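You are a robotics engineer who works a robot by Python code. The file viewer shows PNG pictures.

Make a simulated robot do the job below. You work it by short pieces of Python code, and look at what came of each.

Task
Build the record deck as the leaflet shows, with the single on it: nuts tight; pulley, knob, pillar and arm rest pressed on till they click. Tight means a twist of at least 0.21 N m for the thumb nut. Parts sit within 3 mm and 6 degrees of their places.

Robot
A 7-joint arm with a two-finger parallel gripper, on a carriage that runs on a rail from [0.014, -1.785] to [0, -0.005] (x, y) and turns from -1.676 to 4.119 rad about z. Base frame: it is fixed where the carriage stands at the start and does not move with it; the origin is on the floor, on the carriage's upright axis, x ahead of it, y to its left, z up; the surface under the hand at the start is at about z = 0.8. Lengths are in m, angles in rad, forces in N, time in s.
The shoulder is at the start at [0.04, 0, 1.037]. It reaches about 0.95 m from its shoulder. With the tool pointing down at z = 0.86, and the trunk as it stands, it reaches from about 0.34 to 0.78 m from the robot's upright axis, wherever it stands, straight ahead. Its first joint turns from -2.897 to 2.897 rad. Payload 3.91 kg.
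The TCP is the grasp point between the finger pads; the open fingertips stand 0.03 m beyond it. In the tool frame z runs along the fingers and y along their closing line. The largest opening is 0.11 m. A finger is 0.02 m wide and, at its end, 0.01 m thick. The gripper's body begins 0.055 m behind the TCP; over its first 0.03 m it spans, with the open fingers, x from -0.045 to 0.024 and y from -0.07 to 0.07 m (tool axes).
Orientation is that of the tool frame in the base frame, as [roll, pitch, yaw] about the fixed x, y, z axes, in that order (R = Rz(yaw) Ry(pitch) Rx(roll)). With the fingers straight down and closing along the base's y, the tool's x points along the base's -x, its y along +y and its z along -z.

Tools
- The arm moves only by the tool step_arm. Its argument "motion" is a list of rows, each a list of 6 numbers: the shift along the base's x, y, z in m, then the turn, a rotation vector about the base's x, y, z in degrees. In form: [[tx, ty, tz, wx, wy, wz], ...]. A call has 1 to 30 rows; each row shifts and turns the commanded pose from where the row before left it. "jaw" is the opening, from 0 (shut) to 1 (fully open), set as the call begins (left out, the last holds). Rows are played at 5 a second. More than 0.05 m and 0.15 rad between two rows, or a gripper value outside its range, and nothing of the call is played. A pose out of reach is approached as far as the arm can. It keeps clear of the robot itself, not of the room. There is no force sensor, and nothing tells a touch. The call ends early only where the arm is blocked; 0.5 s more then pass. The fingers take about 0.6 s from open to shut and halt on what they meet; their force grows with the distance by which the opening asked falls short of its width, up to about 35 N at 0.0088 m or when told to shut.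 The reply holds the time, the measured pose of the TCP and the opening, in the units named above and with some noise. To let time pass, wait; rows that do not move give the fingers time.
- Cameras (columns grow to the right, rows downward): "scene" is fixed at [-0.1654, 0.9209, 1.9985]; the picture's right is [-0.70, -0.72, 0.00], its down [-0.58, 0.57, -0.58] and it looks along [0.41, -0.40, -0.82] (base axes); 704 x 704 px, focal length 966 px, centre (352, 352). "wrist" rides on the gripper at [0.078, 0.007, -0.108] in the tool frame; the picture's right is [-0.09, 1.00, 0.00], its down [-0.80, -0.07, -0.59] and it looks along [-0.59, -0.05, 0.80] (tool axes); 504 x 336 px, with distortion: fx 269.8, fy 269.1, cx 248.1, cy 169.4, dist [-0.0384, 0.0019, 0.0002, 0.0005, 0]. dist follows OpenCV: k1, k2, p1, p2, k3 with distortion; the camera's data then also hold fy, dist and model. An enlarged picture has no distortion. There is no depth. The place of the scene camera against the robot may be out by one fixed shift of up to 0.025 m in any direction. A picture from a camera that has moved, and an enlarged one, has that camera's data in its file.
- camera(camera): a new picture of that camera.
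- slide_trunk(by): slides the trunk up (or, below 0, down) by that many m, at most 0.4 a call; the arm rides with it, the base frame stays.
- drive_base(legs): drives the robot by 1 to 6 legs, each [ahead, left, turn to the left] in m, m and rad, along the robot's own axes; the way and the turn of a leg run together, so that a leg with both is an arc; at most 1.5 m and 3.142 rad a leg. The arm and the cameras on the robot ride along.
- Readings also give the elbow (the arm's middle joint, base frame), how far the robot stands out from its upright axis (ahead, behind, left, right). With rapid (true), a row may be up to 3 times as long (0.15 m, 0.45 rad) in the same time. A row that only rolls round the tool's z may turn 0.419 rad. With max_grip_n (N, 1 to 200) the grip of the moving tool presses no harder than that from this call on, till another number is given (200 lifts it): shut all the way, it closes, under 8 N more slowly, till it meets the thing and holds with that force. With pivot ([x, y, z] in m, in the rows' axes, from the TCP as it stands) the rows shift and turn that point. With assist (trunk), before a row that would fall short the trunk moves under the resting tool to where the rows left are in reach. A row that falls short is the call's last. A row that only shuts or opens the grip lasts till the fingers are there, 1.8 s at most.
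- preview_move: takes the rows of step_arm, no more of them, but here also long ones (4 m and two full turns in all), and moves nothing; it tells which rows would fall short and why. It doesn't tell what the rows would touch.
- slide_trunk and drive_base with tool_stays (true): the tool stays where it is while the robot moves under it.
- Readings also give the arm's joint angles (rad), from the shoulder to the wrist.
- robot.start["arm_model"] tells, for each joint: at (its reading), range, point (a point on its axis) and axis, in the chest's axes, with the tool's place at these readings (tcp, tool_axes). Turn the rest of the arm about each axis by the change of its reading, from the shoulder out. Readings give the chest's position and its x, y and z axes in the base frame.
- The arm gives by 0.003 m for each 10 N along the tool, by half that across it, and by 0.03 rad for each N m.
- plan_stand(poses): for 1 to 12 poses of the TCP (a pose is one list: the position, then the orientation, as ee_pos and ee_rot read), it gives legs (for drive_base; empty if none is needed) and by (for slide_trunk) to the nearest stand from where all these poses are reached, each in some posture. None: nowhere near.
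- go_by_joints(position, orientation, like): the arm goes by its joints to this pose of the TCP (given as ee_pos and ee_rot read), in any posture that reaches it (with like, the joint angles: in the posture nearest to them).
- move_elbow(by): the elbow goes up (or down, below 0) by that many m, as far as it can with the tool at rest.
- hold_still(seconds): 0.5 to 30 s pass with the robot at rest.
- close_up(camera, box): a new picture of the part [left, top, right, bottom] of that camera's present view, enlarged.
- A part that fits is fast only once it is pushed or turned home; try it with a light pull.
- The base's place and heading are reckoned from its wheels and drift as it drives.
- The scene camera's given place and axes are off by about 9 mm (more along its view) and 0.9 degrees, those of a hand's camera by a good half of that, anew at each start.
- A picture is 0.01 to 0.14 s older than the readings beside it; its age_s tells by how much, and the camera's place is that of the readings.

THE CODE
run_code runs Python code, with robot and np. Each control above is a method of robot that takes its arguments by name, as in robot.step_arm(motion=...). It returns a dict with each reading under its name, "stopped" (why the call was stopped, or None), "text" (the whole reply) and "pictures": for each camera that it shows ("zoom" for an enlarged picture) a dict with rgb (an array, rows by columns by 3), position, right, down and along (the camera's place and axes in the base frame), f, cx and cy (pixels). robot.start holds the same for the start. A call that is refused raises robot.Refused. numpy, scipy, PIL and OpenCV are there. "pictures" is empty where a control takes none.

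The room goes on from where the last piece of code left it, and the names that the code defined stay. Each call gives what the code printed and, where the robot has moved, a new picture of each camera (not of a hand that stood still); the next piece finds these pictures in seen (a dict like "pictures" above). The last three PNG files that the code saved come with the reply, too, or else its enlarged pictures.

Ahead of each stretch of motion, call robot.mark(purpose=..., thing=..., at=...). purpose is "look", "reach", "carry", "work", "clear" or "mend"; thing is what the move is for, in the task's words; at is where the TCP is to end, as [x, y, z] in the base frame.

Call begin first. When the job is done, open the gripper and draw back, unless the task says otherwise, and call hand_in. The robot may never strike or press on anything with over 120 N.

Request:
begin()

```text
The code runs in /workdir/runs/start0.
time_s: 0.0
ee_pos: [0.4651, -0.039, 1.114]
ee_rot: [-3.141, -0.001, -3.141]
finger_gap: 0.1099
joint angles: [-0.447, 0.117, -0.585, 1.831, 0.068, 1.213, -0.161]
elbow: [0.118, 0.0108, 1.4117]
trunk travel left (down, up): [-0.482, 0.108]
robot x, y, heading: [0.0023, 0.0002, 0.0]
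stands out: [0.509, 0.209, 0.255, 1.995]
chest position: [-0.0009, -0.0006, 1.037]
chest axes: [[1.0, 0.0, 0.0], [0.0, 1.0, 0.0], [0.0, 0.0, 1.0]]
at 0 s; pictures: scene, wrist
```

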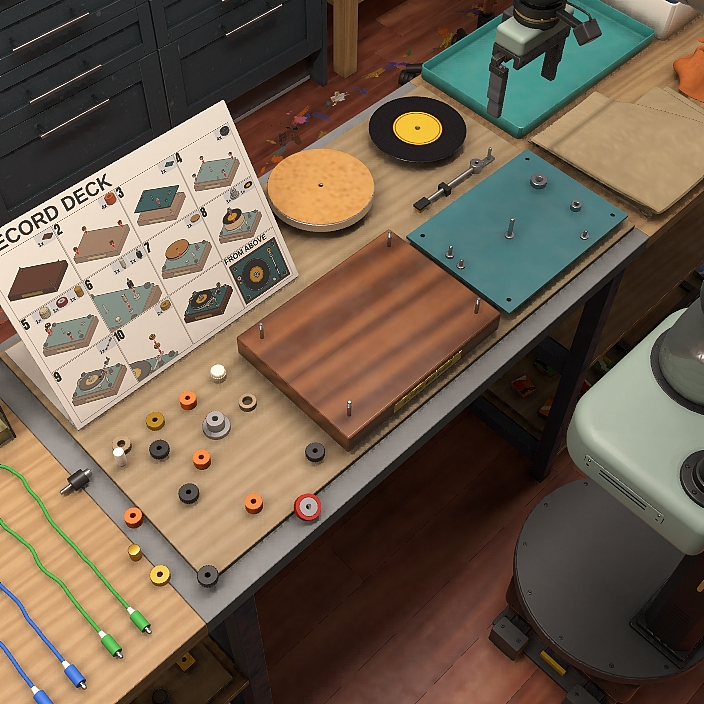

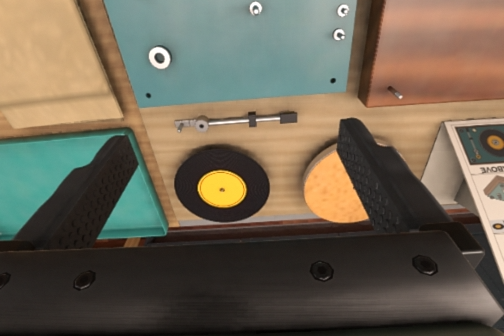

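```python
from PIL import Image
import os
print(os.getcwd())
print({k:(v if k not in('pictures',) else None) for k,v in robot.start.items()})
for k,v in robot.start['pictures'].items(): print(k,{a:b for a,b in v.items() if a!='rgb'})
def zoom(cam,box,name=None):
    r=robot.close_up(camera=cam,box=box)
    p=r['pictures']['zoom']
    if name: Image.fromarray(p['rgb']).save(name)
    return p
p=zoom('scene',[0,90,310,440],'leaf.png'); print(p['rgb'].shape,{a:b for a,b in p.items() if a!='rgb'})
p=zoom('scene',[0,190,140,330],'leaf1.png')
p=zoom('scene',[120,110,260,250],'leaf2.png')
```

```text
/workdir/runs/start0
{'stopped': None, 'text': 'time_s: 0.0\nee_pos: [0.4651, -0.039, 1.114]\nee_rot: [-3.141, -0.001, -3.141]\nfinger_gap: 0.1099\njoint angles: [-0.447, 0.117, -0.585, 1.831, 0.068, 1.213, -0.161]\nelbow: [0.118, 0.0108, 1.4117]\ntrunk travel left (down, up): [-0.482, 0.108]\nrobot x, y, heading: [0.0023, 0.0002, 0.0]\nstands out: [0.509, 0.209, 0.255, 1.995]\nchest position: [-0.0009, -0.0006, 1.037]\nchest axes: [[1.0, 0.0, 0.0], [0.0, 1.0, 0.0], [0.0, 0.0, 1.0]]', 'time_s': 0.0, 'ee_pos': [0.4651, -0.039, 1.114], 'ee_rot': [-3.141, -0.001, -3.141], 'finger_gap': 0.1099, 'joint angles': [-0.447, 0.117, -0.585, 1.831, 0.068, 1.213, -0.161], 'elbow': [0.118, 0.0108, 1.4117], 'trunk travel left (down, up)': [-0.482, 0.108], 'robot x, y, heading': [0.0023, 0.0002, 0.0], 'stands out': [0.509, 0.209, 0.255, 1.995], 'chest position': [-0.0009, -0.0006, 1.037], 'chest axes': [[1.0, 0.0, 0.0], [0.0, 1.0, 0.0], [0.0, 0.0, 1.0]], 'pictures': None, 'arm_model': {'at': [-0.44628, 0.11746, -0.58556, 1.8312, 0.06894, 1.213, -0.16005], 'range': [[-2.86234, 2.86234], [-1.46608, 2.05949], [-2.56563, 2.56563], [0.03491, 2.56563], [-2.86234, 2.86234], [-2.00713, 2.00713], [-3.00197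, 3.00197]], 'point': [[0.04, 0.0, -0.16], [0.04, 0.0, 0.0], [0.052, 0.0058, 0.1132], [0.1174, 0.0139, 0.3737], [0.2374, -0.0029, 0.3687], [0.4637, -0.0395, 0.283], [0.4637, -0.0395, 0.213]], 'axis': [[0.0, 0.0, -1.0], [-0.4316, 0.902, 0.0], [0.1057, 0.0506, 0.9931], [0.1354, 0.9887, -0.0647], [0.9247, -0.1495, -0.3501], [0.1595, 0.9872, -0.0002], [0.0001, -0.0003, -1.0]], 'slides': [False, False, False, False, False, False, False], 'tcp': [0.4638, -0.0395, 0.078], 'tool_axes': [[-1.0, 0.0001, -0.0001], [0.0001, 1.0, -0.0003], [0.0001, -0.0003, -1.0]]}}
scene {'position': array([-0.1654,  0.9209,  1.9985]), 'right': array([-0.6982, -0.7159,  0.    ]), 'down': array([-0.5841,  0.5696, -0.5783]), 'along': array([ 0.414 , -0.4038, -0.8158]), 'f': 966.4, 'cx': 352.0, 'cy': 352.0, 'age_s': 0.083}
wrist {'position': array([ 0.3863, -0.0329,  1.2239]), 'right': array([8.92e-02, 9.96e-01, 1.00e-04]), 'down': array([ 0.8022, -0.072 ,  0.5927]), 'along': array([ 0.5903, -0.0528, -0.8054]), 'f': 269.8, 'cx': 248.1, 'cy': 169.4, 'fy': 269.1, 'dist': array([-0.0384,  0.0019,  0.0002,  0.0005,  0.    ]), 'model': 'radial', 'age_s': 0.035}
(704, 704, 3) {'position': array([-0.1654,  0.9209,  1.9985]), 'right': array([-0.6982, -0.7159,  0.    ]), 'down': array([-0.5841,  0.5696, -0.5783]), 'along': array([ 0.414 , -0.4038, -0.8158]), 'f': 1943.9, 'cx': 708.0, 'cy': 527.0, 'age_s': 0.083}
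at 0 s; pictures: leaf.png, leaf1.png, leaf2.png
```

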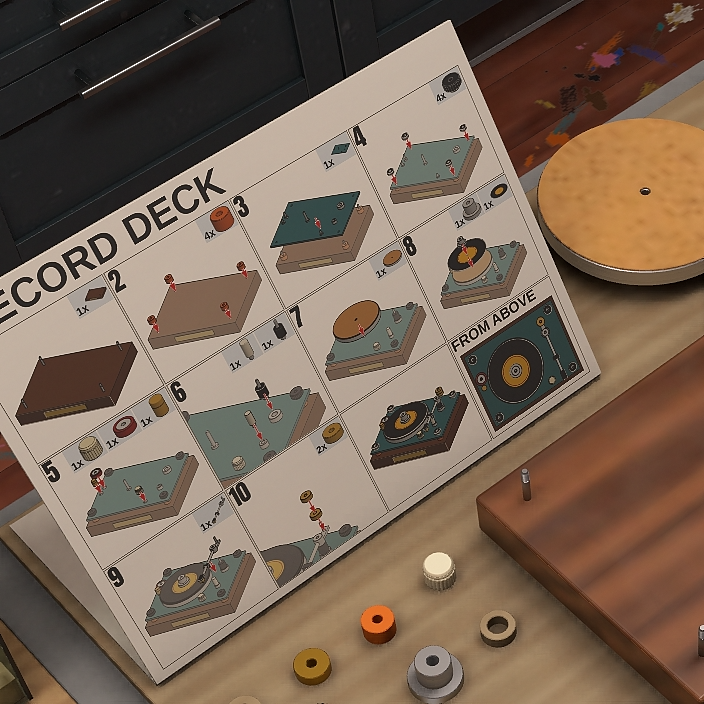

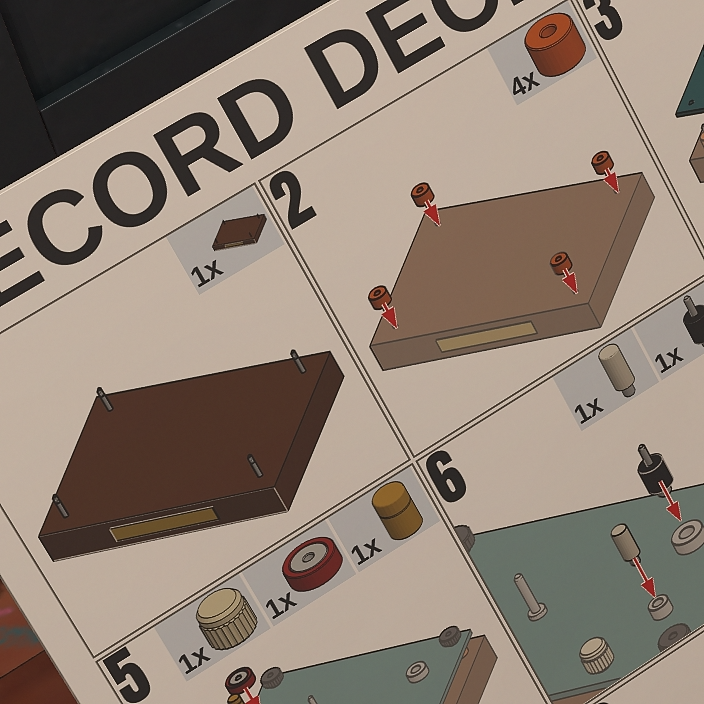

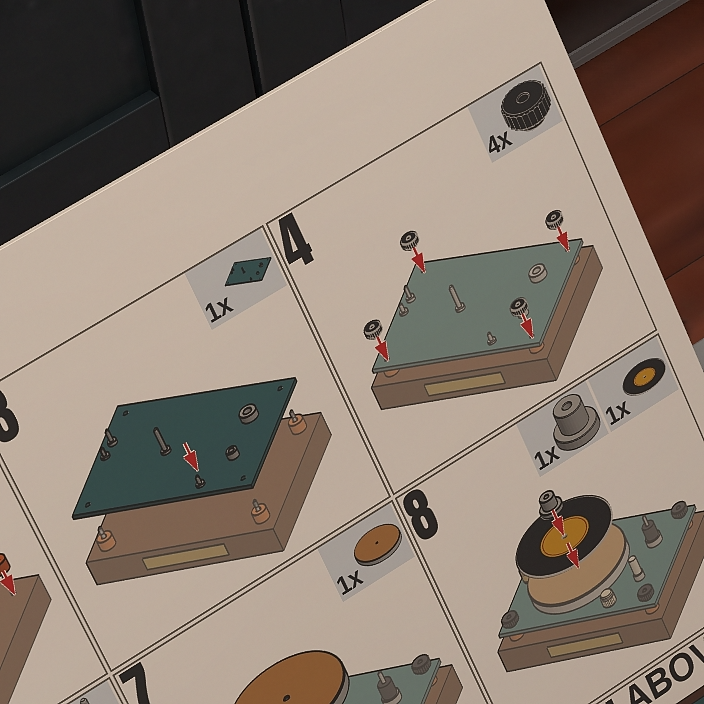

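```python
p=zoom('scene',[5,270,115,380],'leaf1.png')
p=zoom('scene',[70,235,180,345],'leaf2.png')
p=zoom('scene',[35,305,145,415],'leaf3.png')
```

```text
at 0 s; pictures: leaf1.png, leaf2.png, leaf3.png
```

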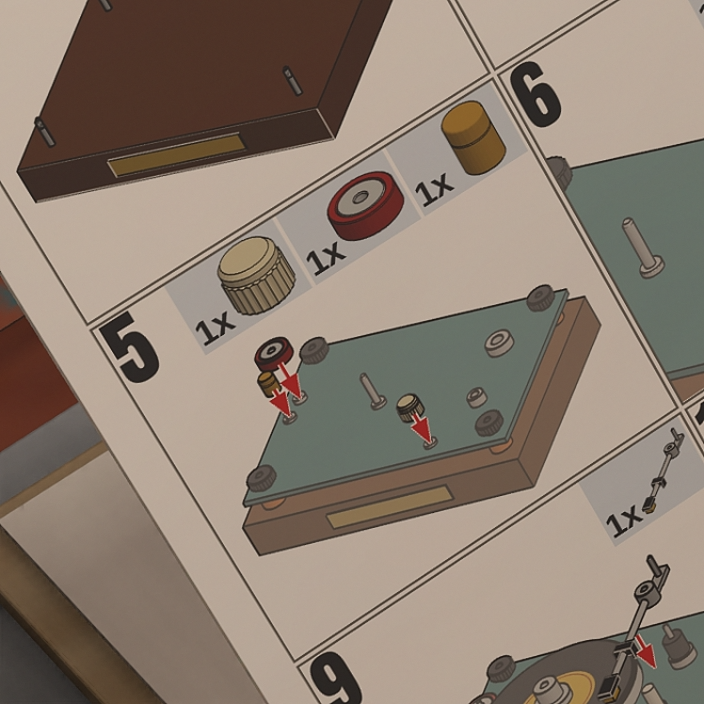

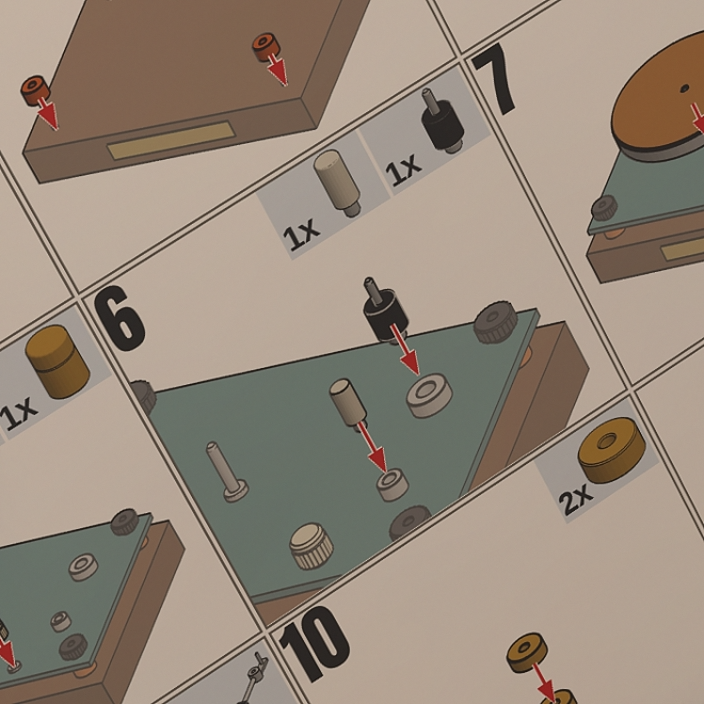

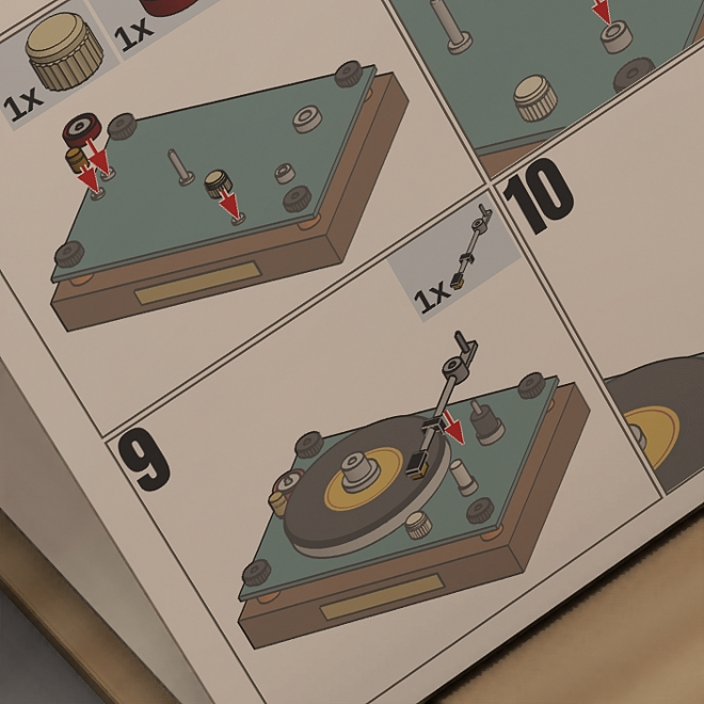

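```python
p=zoom('scene',[100,295,200,395],'leaf1.png')
p=zoom('scene',[200,215,300,315],'leaf2.png')
p=zoom('scene',[160,250,260,350],'leaf3.png')
```

```text
at 0 s; pictures: leaf1.png, leaf2.png, leaf3.png
```

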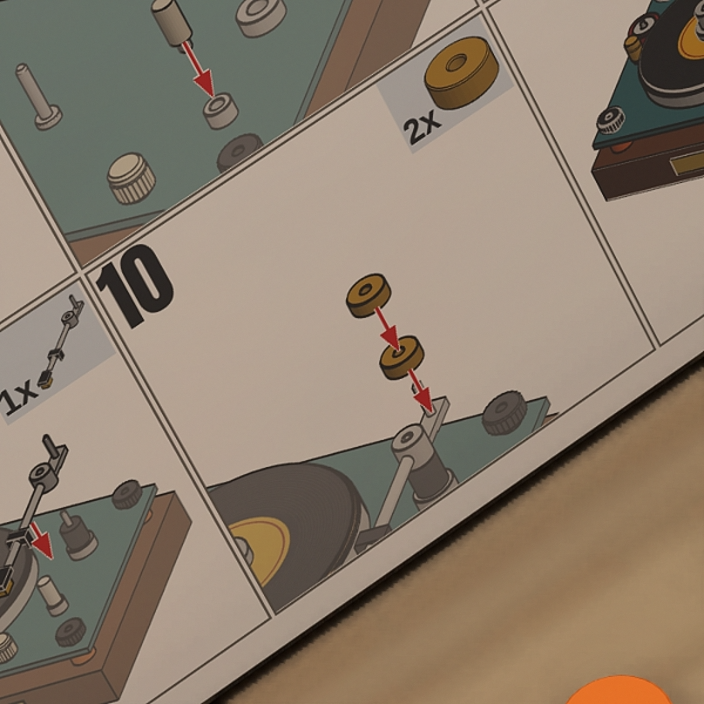

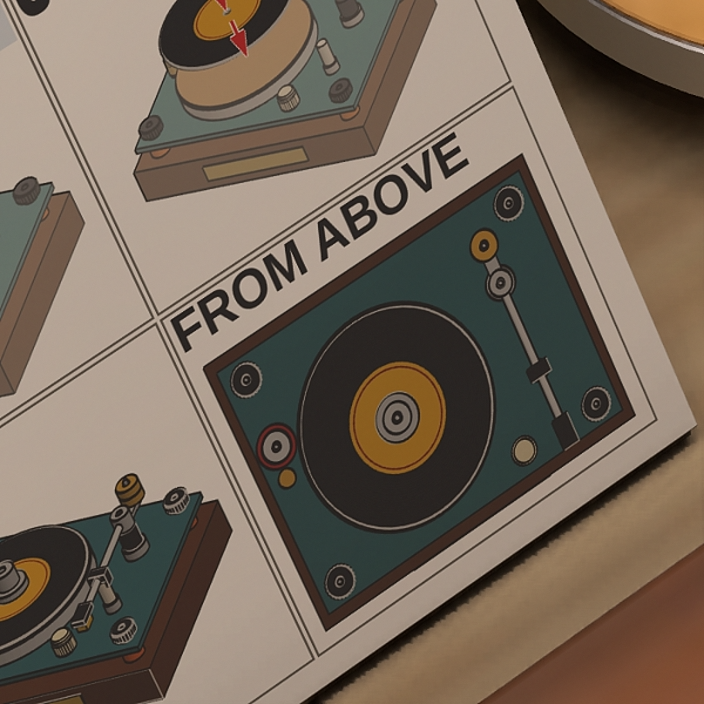

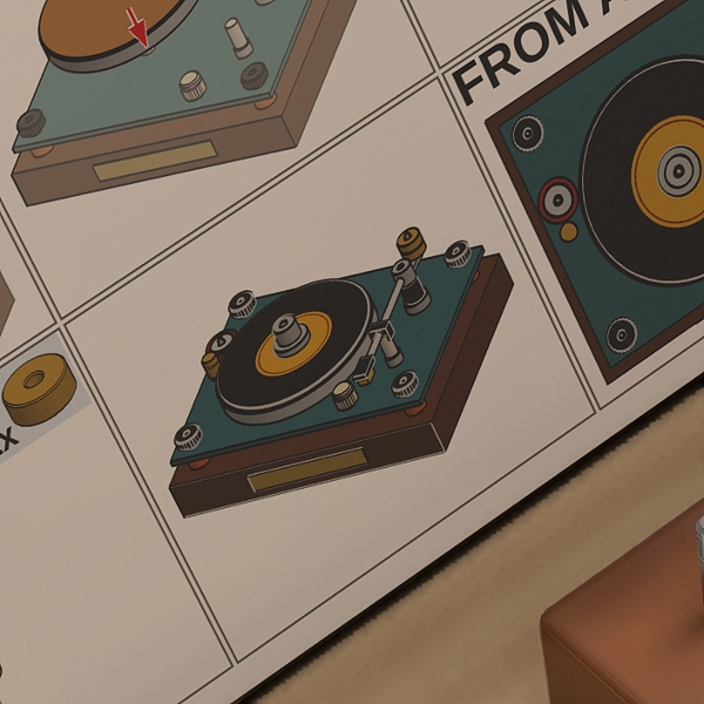

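```python
p=zoom('scene',[50,350,340,640],'a.png')
p=zoom('scene',[400,120,640,360],'b.png')
p=zoom('scene',[255,70,495,310],'c.png')
```

```text
at 0 s; pictures: a.png, b.png, c.png
```

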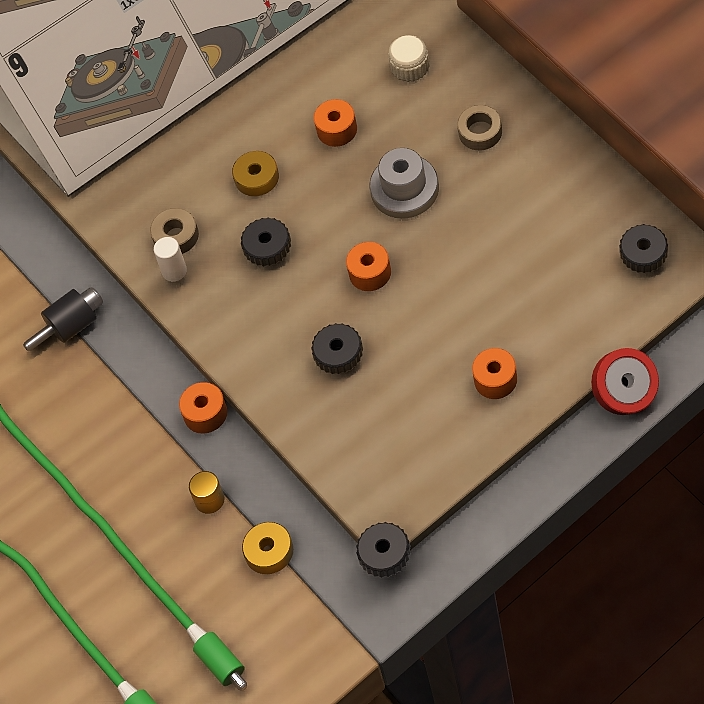

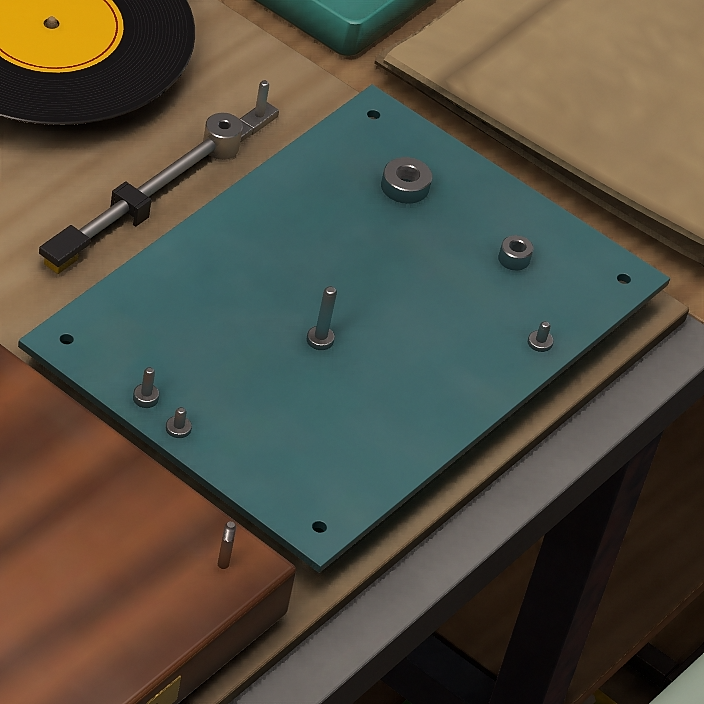

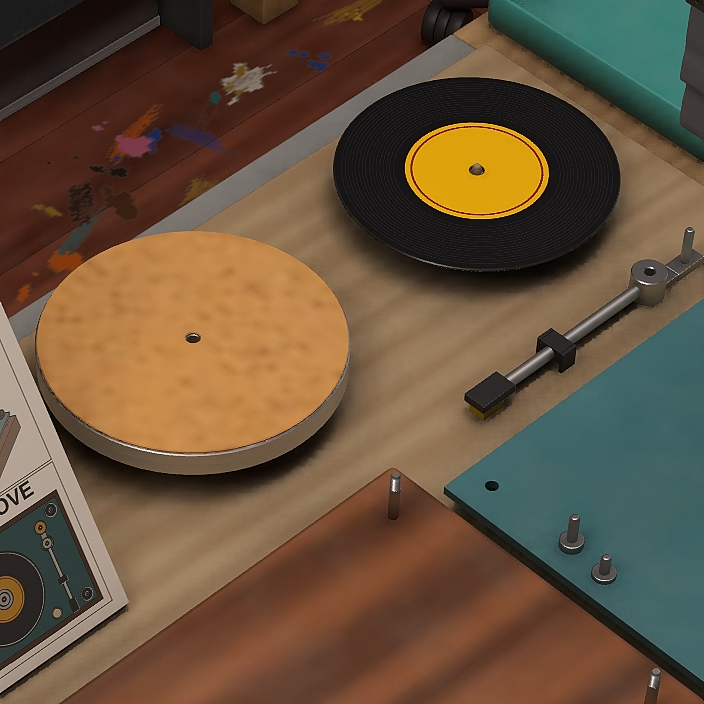

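```python
p=zoom('scene',[50,410,167,527],'a.png')
p=zoom('scene',[150,350,267,467],'b.png')
p=zoom('scene',[110,490,227,607],'c.png')
```

```text
at 0 s; pictures: a.png, b.png, c.png
```

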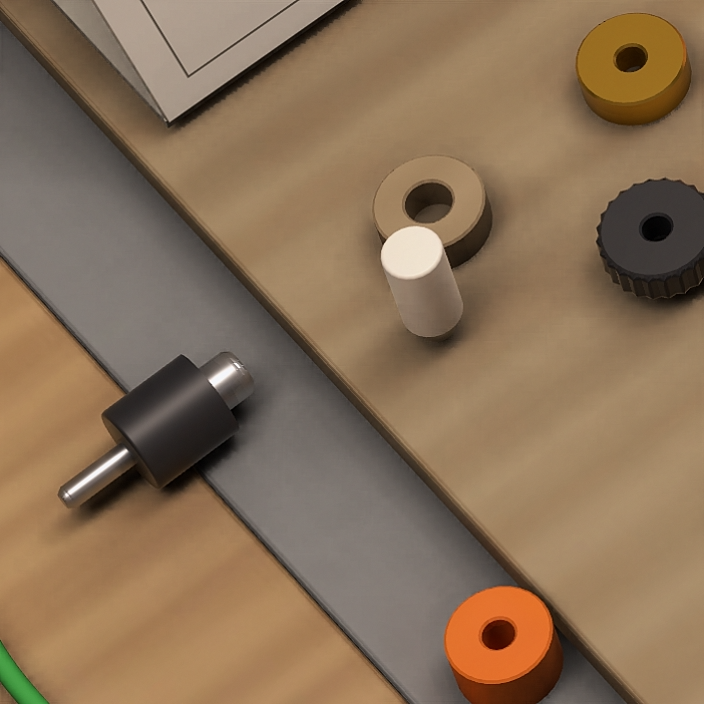

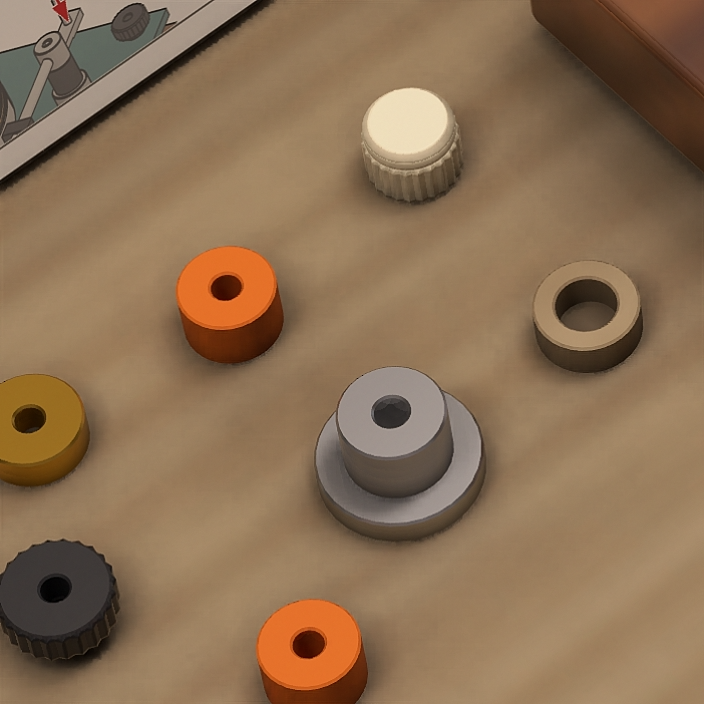

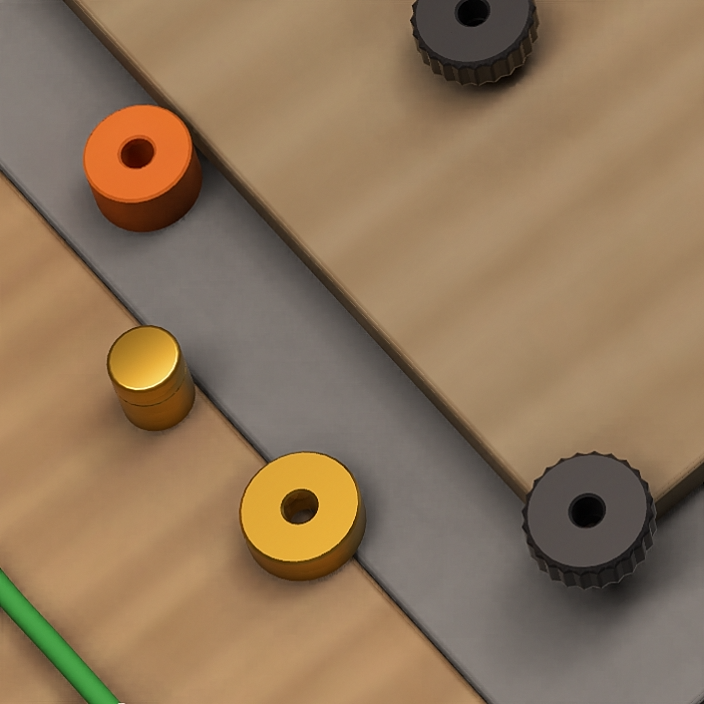

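```python
p=zoom('scene',[400,120,517,237],'a.png')
p=zoom('wrist',[150,60,350,260],'b.png')
p=zoom('scene',[230,420,347,537],'c.png')
```

```text
at 0 s; pictures: a.png, b.png, c.png
```

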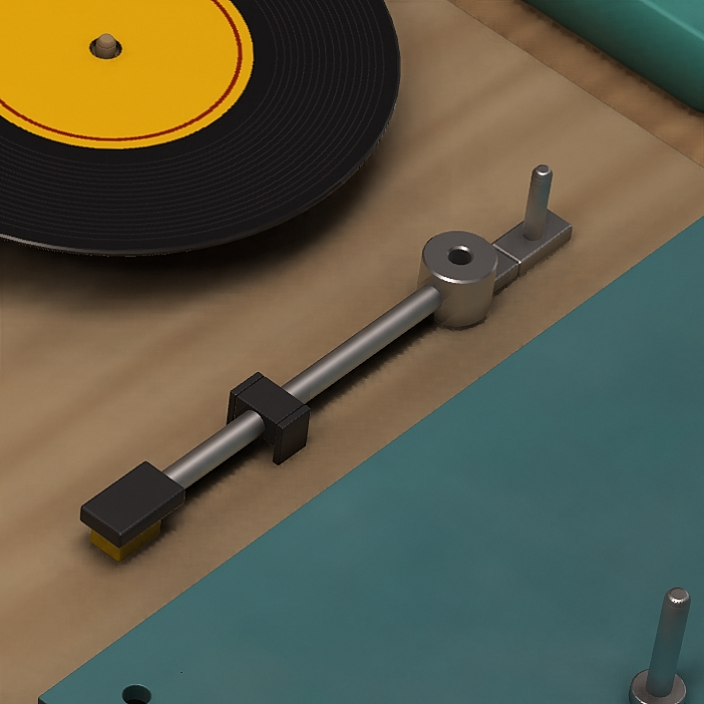

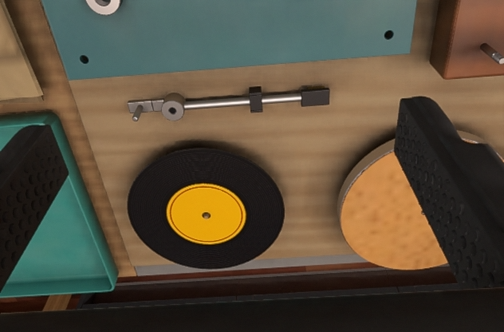

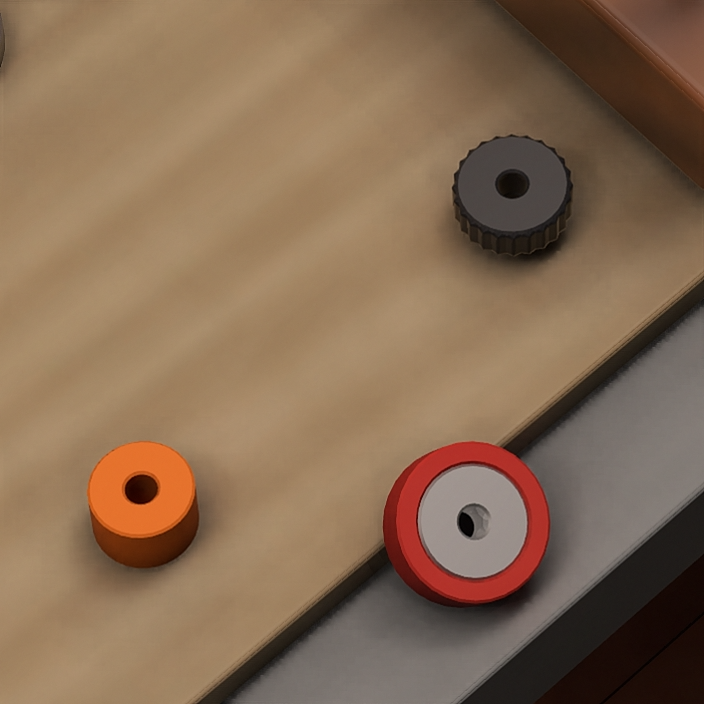

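```python
import cv2, json, pickle, time
from scipy.spatial.transform import Rotation as Rot
from scipy.optimize import least_squares
np.set_printoptions(precision=4,suppress=True,linewidth=160)
def ray(p,u,v):
    x=(u-p['cx'])/p['f']; y=(v-p['cy'])/p.get('fy',p['f'])
    if 'dist' in p and p['dist'] is not None:
        K=np.array([[p['f'],0,p['cx']],[0,p['fy'],p['cy']],[0,0,1]])
        x,y=cv2.undistortPoints(np.array([[[u,v]]],float),K,np.array(p['dist'],float))[0,0]
    d=x*np.array(p['right'])+y*np.array(p['down'])+np.array(p['along'])
    return np.array(p['position']),d/np.linalg.norm(d)
def onz(p,u,v,z):
    o,d=ray(p,u,v); return o+d*(z-o[2])/d[2]
S0=robot.start['pictures']['scene']; W0=robot.start['pictures']['wrist']
pts=dict(knob=(218,371,.82),o1=(188,397,.816),o2=(202,457,.816),o3=(253,501,.816),o4=(133,515,.81),n1=(315,450,.812),n2=(159,448,.812),n3=(189,492,.812),n4=(207,575,.812),
 cw1=(155,419,.81),cw2=(160,574,.805),pulley=(134,549,.815),idler=(308,506,.81),clamp=(215,418,.825),ringP=(247,402,.81),ringR=(122,444,.81),rest=(119,452,.835),pillar=(78,481,.805),
 platter=(320,185,.83),single=(417,128,.82),hub=(476,162,.82),head=(422,203,.815),
 sBL=(261,323,.87),sBR=(389,231,.87),sFR=(477,298,.87),sFL=(349,401,.87),hBL=(422,235,.815),hBR=(527,159,.815),hFR=(612,215,.815),hFL=(509,299,.815),spindle=(511,235,.82),leafL=(79,428,.8),leafR=(298,275,.8))
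for k,(u,v,z) in pts.items():
    P=onz(S0,u,v,z); print(k,P,round(np.hypot(P[0],P[1]),3))
def tri(rays):
    A=np.zeros((3,3));b=np.zeros(3)
    for o,d in rays:
        M=np.eye(3)-np.outer(d,d);A+=M;b+=M@o
    X=np.linalg.solve(A,b)
    return X,[np.linalg.norm(np.cross(X-o,d)) for o,d in rays]
print(tri([ray(S0,422.6,235.5),ray(W0,333,80.5)]))
print(tri([ray(S0,527.3,159),ray(W0,149,95.5)]))
print(tri([ray(S0,417.5,128),ray(W0,222,189)]))
print(tri([ray(S0,389.8,231.5),ray(W0,401,97)]))
import inspect
print([a for a in dir(robot) if not a.startswith('_')])
```

```text
knob [0.546 0.503 0.82 ] 0.742
o1 [0.5436 0.562  0.816 ] 0.782
o2 [0.4522 0.6103 0.816 ] 0.76
o3 [0.3514 0.6038 0.816 ] 0.699
o4 [0.451  0.7316 0.81  ] 0.859
n1 [0.3522 0.4886 0.812 ] 0.602
n2 [0.5077 0.6434 0.812 ] 0.82
n3 [0.4244 0.6564 0.812 ] 0.782
n4 [0.3145 0.7147 0.812 ] 0.781
cw1 [0.5509 0.6177 0.81  ] 0.828
cw2 [0.3612 0.7564 0.805 ] 0.838
pulley [0.4081 0.7609 0.815 ] 0.863
idler [0.2963 0.5538 0.81  ] 0.628
clamp [0.4837 0.5595 0.825 ] 0.74
ringP [0.4805 0.5042 0.81  ] 0.696
ringR [0.5505 0.6763 0.81  ] 0.872
rest [0.5281 0.692  0.835 ] 0.87
pillar [0.5483 0.7541 0.805 ] 0.932
platter [0.7129 0.1398 0.83  ] 0.726
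single [ 0.7031 -0.0886  0.82  ] 0.709
hub [ 0.5719 -0.099   0.82  ] 0.58
head [0.5732 0.0357 0.815 ] 0.574
sBL [0.5374 0.4213 0.87  ] 0.683
sBR [0.5335 0.158  0.87  ] 0.556
sFR [0.3478 0.1601 0.87  ] 0.383
sFL [0.3508 0.4232 0.87  ] 0.55
hBL [0.5235 0.0884 0.815 ] 0.531
hBR [ 0.5177 -0.1728  0.815 ] 0.546
hFR [ 0.3329 -0.1712  0.815 ] 0.374
hFL [0.3366 0.0887 0.815 ] 0.348
spindle [ 0.419  -0.0123  0.82  ] 0.419
leafL [0.6212 0.7027 0.8   ] 0.938
leafR [0.6124 0.2838 0.8   ] 0.675
(array([0.5284, 0.0847, 0.8098]), [np.float64(0.002928033686657623), np.float64(0.002928033686657401)])
(array([ 0.5481, -0.225 ,  0.7594]), [np.float64(0.0013680728088251279), np.float64(0.0013680728088249219)])
(array([ 0.7331, -0.1172,  0.7953]), [np.float64(0.010126393222941246), np.float64(0.010126393222941068)])
(array([0.5341, 0.1603, 0.8746]), [np.float64(0.004380126725971783), np.float64(0.004380126725971784)])
['Refused', 'start']
at 0 s; pictures: none, as the robot has not moved
```

```python
p=zoom('scene',[470,0,620,150],'a.png')
p=zoom('scene',[260,135,385,260],'b.png')
p=zoom('scene',[150,190,270,310],'c.png')
```

```text
at 0 s; pictures: a.png, b.png, c.png
```

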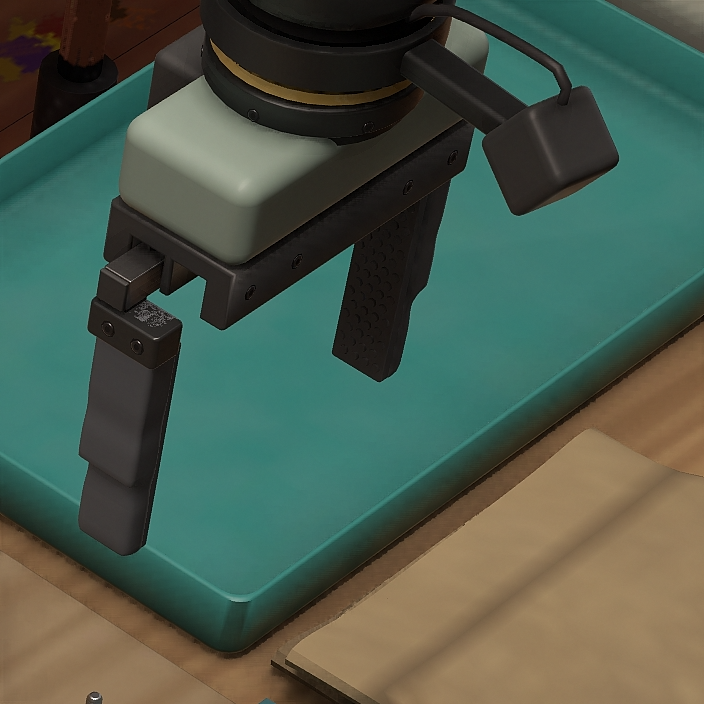

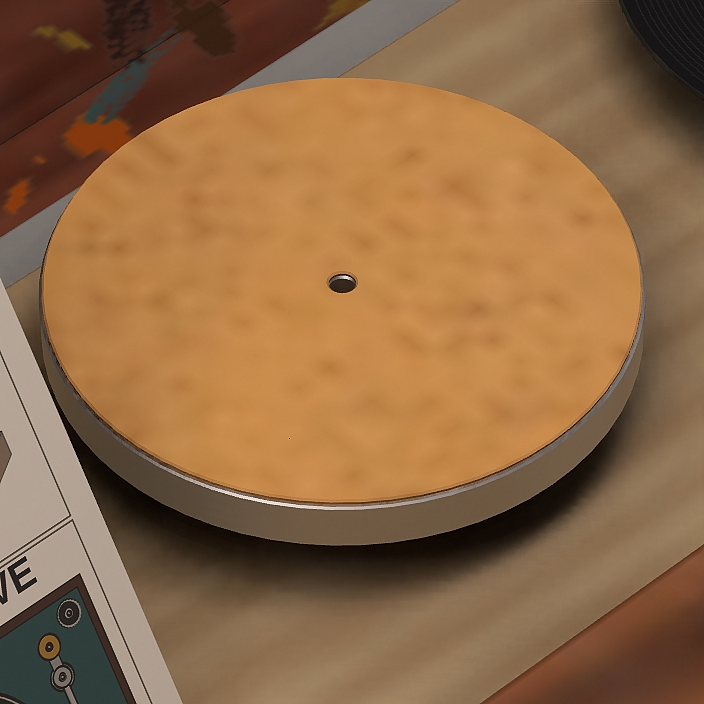

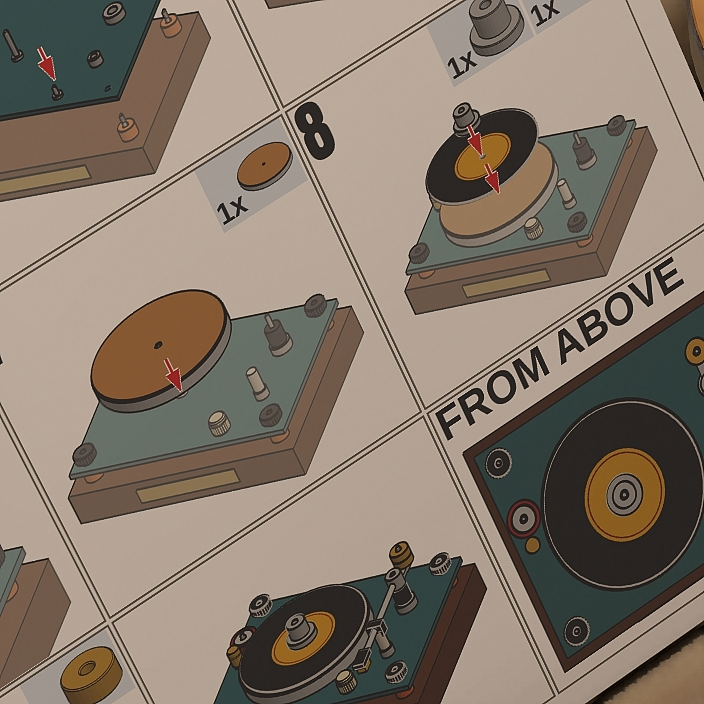

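```python
t=time.time()
for i in range(4):
    r=robot.camera(camera='wrist'); p=r['pictures']['wrist']
    print({k:v for k,v in r.items() if k not in('pictures','text')},p['position'],p['right'],p['along'])
print(r['text'],time.time()-t)
t=time.time()
for i in range(3):
    r=robot.close_up(camera='wrist',box=[300,100,384,156]); p=r['pictures']['zoom']
    print({a:b for a,b in p.items() if a!='rgb'})
print(r['text'],time.time()-t)
Image.fromarray(p['rgb']).save('a.png')
r=robot.preview_move(motion=[[-0.11,0.64,-0.27,0,0,45]]); print(r)
r=robot.preview_move(motion=[[0.08,0.60,-0.27,0,0,45]]); print(r['text'])
```

```text
{'stopped': None, 'taken': ''} [ 0.3863 -0.0329  1.2239] [0.0892 0.996  0.0001] [ 0.5903 -0.0528 -0.8054]
{'stopped': None, 'taken': ''} [ 0.3863 -0.0329  1.2239] [0.0892 0.996  0.0001] [ 0.5903 -0.0528 -0.8054]
{'stopped': None, 'taken': ''} [ 0.3863 -0.0329  1.2239] [0.0892 0.996  0.0001] [ 0.5903 -0.0528 -0.8054]
{'stopped': None, 'taken': ''} [ 0.3863 -0.0329  1.2239] [0.0892 0.996  0.0001] [ 0.5903 -0.0528 -0.8054]
taken 1.8450090885162354
{'position': array([ 0.3863, -0.0329,  1.2239]), 'right': array([0.0892, 0.996 , 0.0001]), 'down': array([ 0.8022, -0.072 ,  0.5927]), 'along': array([ 0.5903, -0.0528, -0.8054]), 'f': 1572.3, 'cx': -300.4, 'cy': 410.3, 'age_s': 0.035}
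{'position': array([ 0.3863, -0.0329,  1.2239]), 'right': array([0.0892, 0.996 , 0.0001]), 'down': array([ 0.8022, -0.072 ,  0.5927]), 'along': array([ 0.5903, -0.0528, -0.8054]), 'f': 1572.3, 'cx': -300.4, 'cy': 410.3, 'age_s': 0.035}
{'position': array([ 0.3863, -0.0329,  1.2239]), 'right': array([0.0892, 0.996 , 0.0001]), 'down': array([ 0.8022, -0.072 ,  0.5927]), 'along': array([ 0.5903, -0.0528, -0.8054]), 'f': 1572.3, 'cx': -300.4, 'cy': 410.3, 'age_s': 0.035}
5.83 times; it has an f, cx and cy of its own 0.9638020992279053
{'stopped': None, 'text': 'every row is in reach', 'every row is in reach': '', 'pictures': {}}
would fall short: row 1 (row 1: the arm is stretched; short by 0.012 m and 0.017 rad; no clear posture reaches the last pose from here; it does with the tool turned by [0.524, 0.0, 0.0] rad about the base axes; with assist the robot looks for a place from which the rows are in reach)
at 0 s; pictures: scene, wrist, a.png
```

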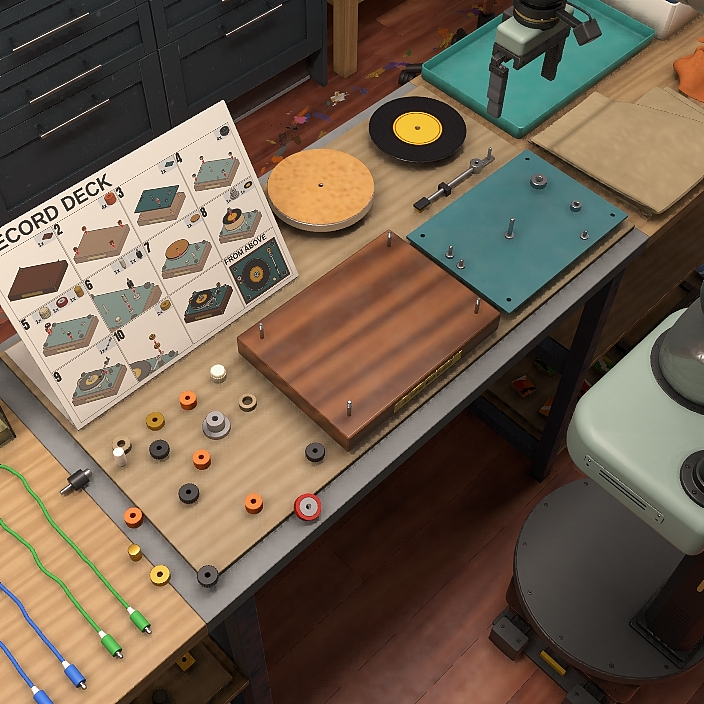

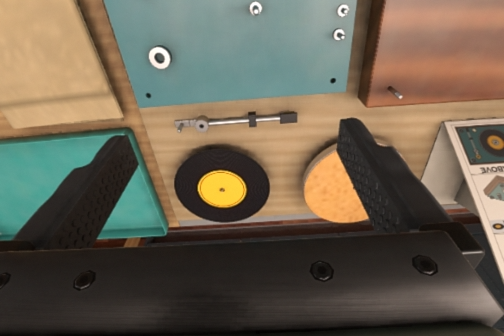

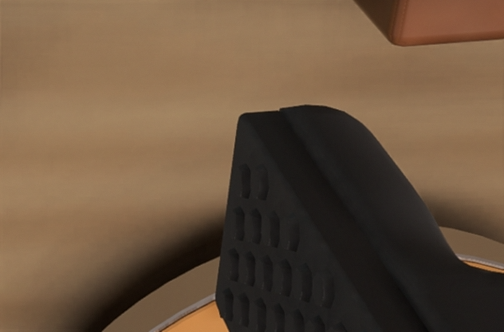

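```python
R0=np.diag([-1.,1,-1])
def RT(yaw,tilt=0,roll=0):
    return Rot.from_euler('z',yaw,degrees=True).as_matrix()@Rot.from_euler('y',-tilt,degrees=True).as_matrix()@Rot.from_euler('x',roll,degrees=True).as_matrix()@R0
def rv(R): return Rot.from_matrix(R).as_rotvec()
def ex(v): return Rot.from_rotvec(v).as_matrix()
def camR(p):
    M=np.array([p['right'],p['down'],p['along']]).T
    U,_,Vt=np.linalg.svd(M); return U@Vt
class St: pass
st=St(); st.p=np.array([0.4645,-0.0395,1.115]); st.R=R0.copy(); st.last=robot.start; st.log=[]
VIEWS={}
FM=809.4; MW,MH=1512,1008; MCX,MCY=MW/2,MH/2
def mosaic(name,n=3):
    # undistorted, sharp picture of the hand camera
    acc=np.zeros((MH,MW,3),np.float32); wt=np.zeros((MH,MW),np.float32)
    bw,bh=180,120
    for y0 in (0,108,216):
        for x0 in (0,162,324):
            p=robot.close_up(camera='wrist',box=[x0,y0,x0+bw,y0+bh])['pictures']['zoom']
            s=FM/p['f']; M=np.array([[s,0,MCX-s*p['cx']+(s-1)*PIXOFF],[0,s,MCY-s*p['cy']+(s-1)*PIXOFF]])
            im=p['rgb'].astype(np.float32); h,w=im.shape[:2]
            ww=np.minimum.outer(np.minimum(np.arange(h),np.arange(h)[::-1]),np.minimum(np.arange(w),np.arange(w)[::-1])).clip(0,12).astype(np.float32)+0.01
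            ww[:1]=0;ww[-1:]=0;ww[:,:1]=0;ww[:,-1:]=0
            W=cv2.warpAffine(ww,M,(MW,MH)); acc+=cv2.warpAffine(im,M,(MW,MH),flags=cv2.INTER_CUBIC,borderMode=cv2.BORDER_REPLICATE)*W[...,None]; wt+=W
    img=(acc/np.maximum(wt,1e-6)[...,None]).clip(0,255).astype(np.uint8)
    v=dict(name=name,cam='wrist',rgb=img,f=FM,cx=MCX,cy=MCY,position=p['position'],right=p['right'],down=p['down'],along=p['along'],cmd_p=st.p.copy(),cmd_R=st.R.copy(),ee_pos=np.array(st.last['ee_pos']),ee_rot=np.array(st.last['ee_rot']),gap=st.last['finger_gap'],q=st.last['joint angles'])
    VIEWS[name]=v; return v
PIXOFF=0.5
def save(img,name='a.png'): Image.fromarray(img).save(name)
def path(wps,v=0.045,w=0.13,blend=0.04,p0=None,Rs=None,ease=True):
    P=[st.p if p0 is None else p0]+[np.array(a[0],float) for a in wps]; RR=[st.R if Rs is None else Rs]+[a[1] for a in wps]
    vs=[(a[2] if len(a)>2 else v) for a in wps]
    T=[max(np.linalg.norm(P[i+1]-P[i])/vs[i],np.linalg.norm(rv(RR[i+1]@RR[i].T))/w,1e-6) for i in range(len(wps))]
    cum=np.r_[0,np.cumsum(T)]
    def lin(s):
        s=min(max(s,0),cum[-1]); i=min(np.searchsorted(cum,s,side='right')-1,len(T)-1); a=(s-cum[i])/T[i]
        return P[i]+a*(P[i+1]-P[i]),ex(a*rv(RR[i+1]@RR[i].T))@RR[i]
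    def at(s):
        for i in range(1,len(P)-1):
            l0=np.linalg.norm(P[i]-P[i-1]); l1=np.linalg.norm(P[i+1]-P[i])
            b0=T[i-1]*min(0.45,blend/max(l0,1e-6)); b1=T[i]*min(0.45,blend/max(l1,1e-6))
            if cum[i]-b0<s<cum[i]+b1:
                a=(s-cum[i]+b0)/b0*0.5 if s<cum[i] else 0.5+0.5*(s-cum[i])/b1
                pa,Ra=lin(cum[i]-b0*(1-a)); pb,Rb=lin(cum[i]+b1*a)
                return pa+a*(pb-pa),ex(a*rv(Rb@Ra.T))@Ra
        return lin(s)
    tot=cum[-1]
    if ease and tot>1.5:
        n=int(np.ceil(tot+1.0)); wts=np.ones(n); wts[0]=0.55; wts[-1]=0.45
    else:
        n=max(1,int(np.ceil(tot-1e-6))); wts=np.ones(n)
    ss=np.cumsum(wts)/wts.sum()*tot
    out=[at(s) for s in ss]; out[-1]=(P[-1],RR[-1])
    rows=[]; pp,Rp=P[0],RR[0]
    for p,R in out:
        rows.append([float(x) for x in np.r_[p-pp,np.degrees(rv(R@Rp.T))]]); pp,Rp=p,R
    return rows
def Rmeas(r): return Rot.from_euler('xyz',r['ee_rot']).as_matrix()
def play(rows,jaw=None,grip=None,quiet=False,**kw):
    for i in range(0,len(rows),30):
        ch=rows[i:i+30]; k=dict(kw)
        if i==0:
            if jaw is not None: k['jaw']=float(jaw)
            if grip is not None: k['max_grip_n']=grip
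        r=robot.step_arm(motion=ch,**k)
        for row in ch:
            st.p=st.p+np.array(row[:3]); st.R=ex(np.radians(row[3:]))@st.R
        st.last=r; w=r['pictures'].get('wrist')
        st.log.append(dict(p=st.p.copy(),R=st.R.copy(),r={a:b for a,b in r.items() if a!='pictures'},cp=None if w is None else w['position'],cR=None if w is None else camR(w)))
        if r['stopped']: print('STOPPED',r['stopped'],r['text']); break
    if not quiet: report(r)
    return r
def report(r):
    print('t',r['time_s'],'cmd',st.p,'meas-cmd mm',np.round((np.array(r['ee_pos'])-st.p)*1e3,1),'rot mrad',np.round(rv(Rmeas(r)@st.R.T)*1e3,1),'gap',r['finger_gap'],'q',r['joint angles'],'chest',r['chest position'][2])
def go(wps,jaw=None,grip=None,check=True,**kw):
    rows=path(wps,**kw)
    if check:
        t=robot.preview_move(motion=rows[:30])['text']
        if 'every row is in reach' not in t: raise RuntimeError(t)
    return play(rows,jaw,grip)
v=mosaic('v0'); save(v['rgb'],'a.png')
robot.mark(purpose='reach',thing='orange spacer',at=[0.351,0.604,0.835])
r=go([((0.385,0.17,1.06),RT(12))])
print(r['text']); print(r['pictures'].keys())
v=mosaic('v1'); save(v['rgb'],'b.png')
for k in('v0','v1'):
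    v=VIEWS[k]; print(v['cmd_R'].T@(v['position']-v['cmd_p']),v['cmd_R'].T@(v['position']-v['ee_pos']),rv(v['cmd_R'].T@camR(v)))
```

```text
t 1.8 cmd [0.385 0.17  1.06 ] meas-cmd mm [-0.9  1.7  0.1] rot mrad [3.5 0.7 1.2] gap 0.1099 q [-0.737, 0.047, -0.281, 2.058, 0.016, 1.038, 0.237] chest 1.037
time_s: 1.8
ee_pos: [0.3841, 0.1717, 1.0601]
ee_rot: [3.138, 0.0, -2.931]
finger_gap: 0.1099
joint angles: [-0.737, 0.047, -0.281, 2.058, 0.016, 1.038, 0.237]
elbow: [0.0888, 0.0294, 1.4125]
joints allow a turn about the tool's z of: [2.793, -3.142]
trunk travel left (down, up): [-0.482, 0.108]
robot x, y, heading: [0.0023, 0.0002, 0.0]
stands out: [0.439, 0.209, 0.255, 1.995]
chest position: [-0.0009, -0.0006, 1.037]
chest axes: [[1.0, 0.0, 0.0], [0.0, 1.0, 0.0], [0.0, 0.0, 1.0]]
dict_keys([])
[ 0.0782  0.0066 -0.1089] [ 0.0788  0.0061 -0.1099] [-0.48   -0.5247  1.5986]
[ 0.0779  0.0093 -0.1083] [ 0.0773  0.0074 -0.1082] [-0.4816 -0.5257  1.5954]
at 2 s; pictures: scene, wrist, a.png, b.png
```

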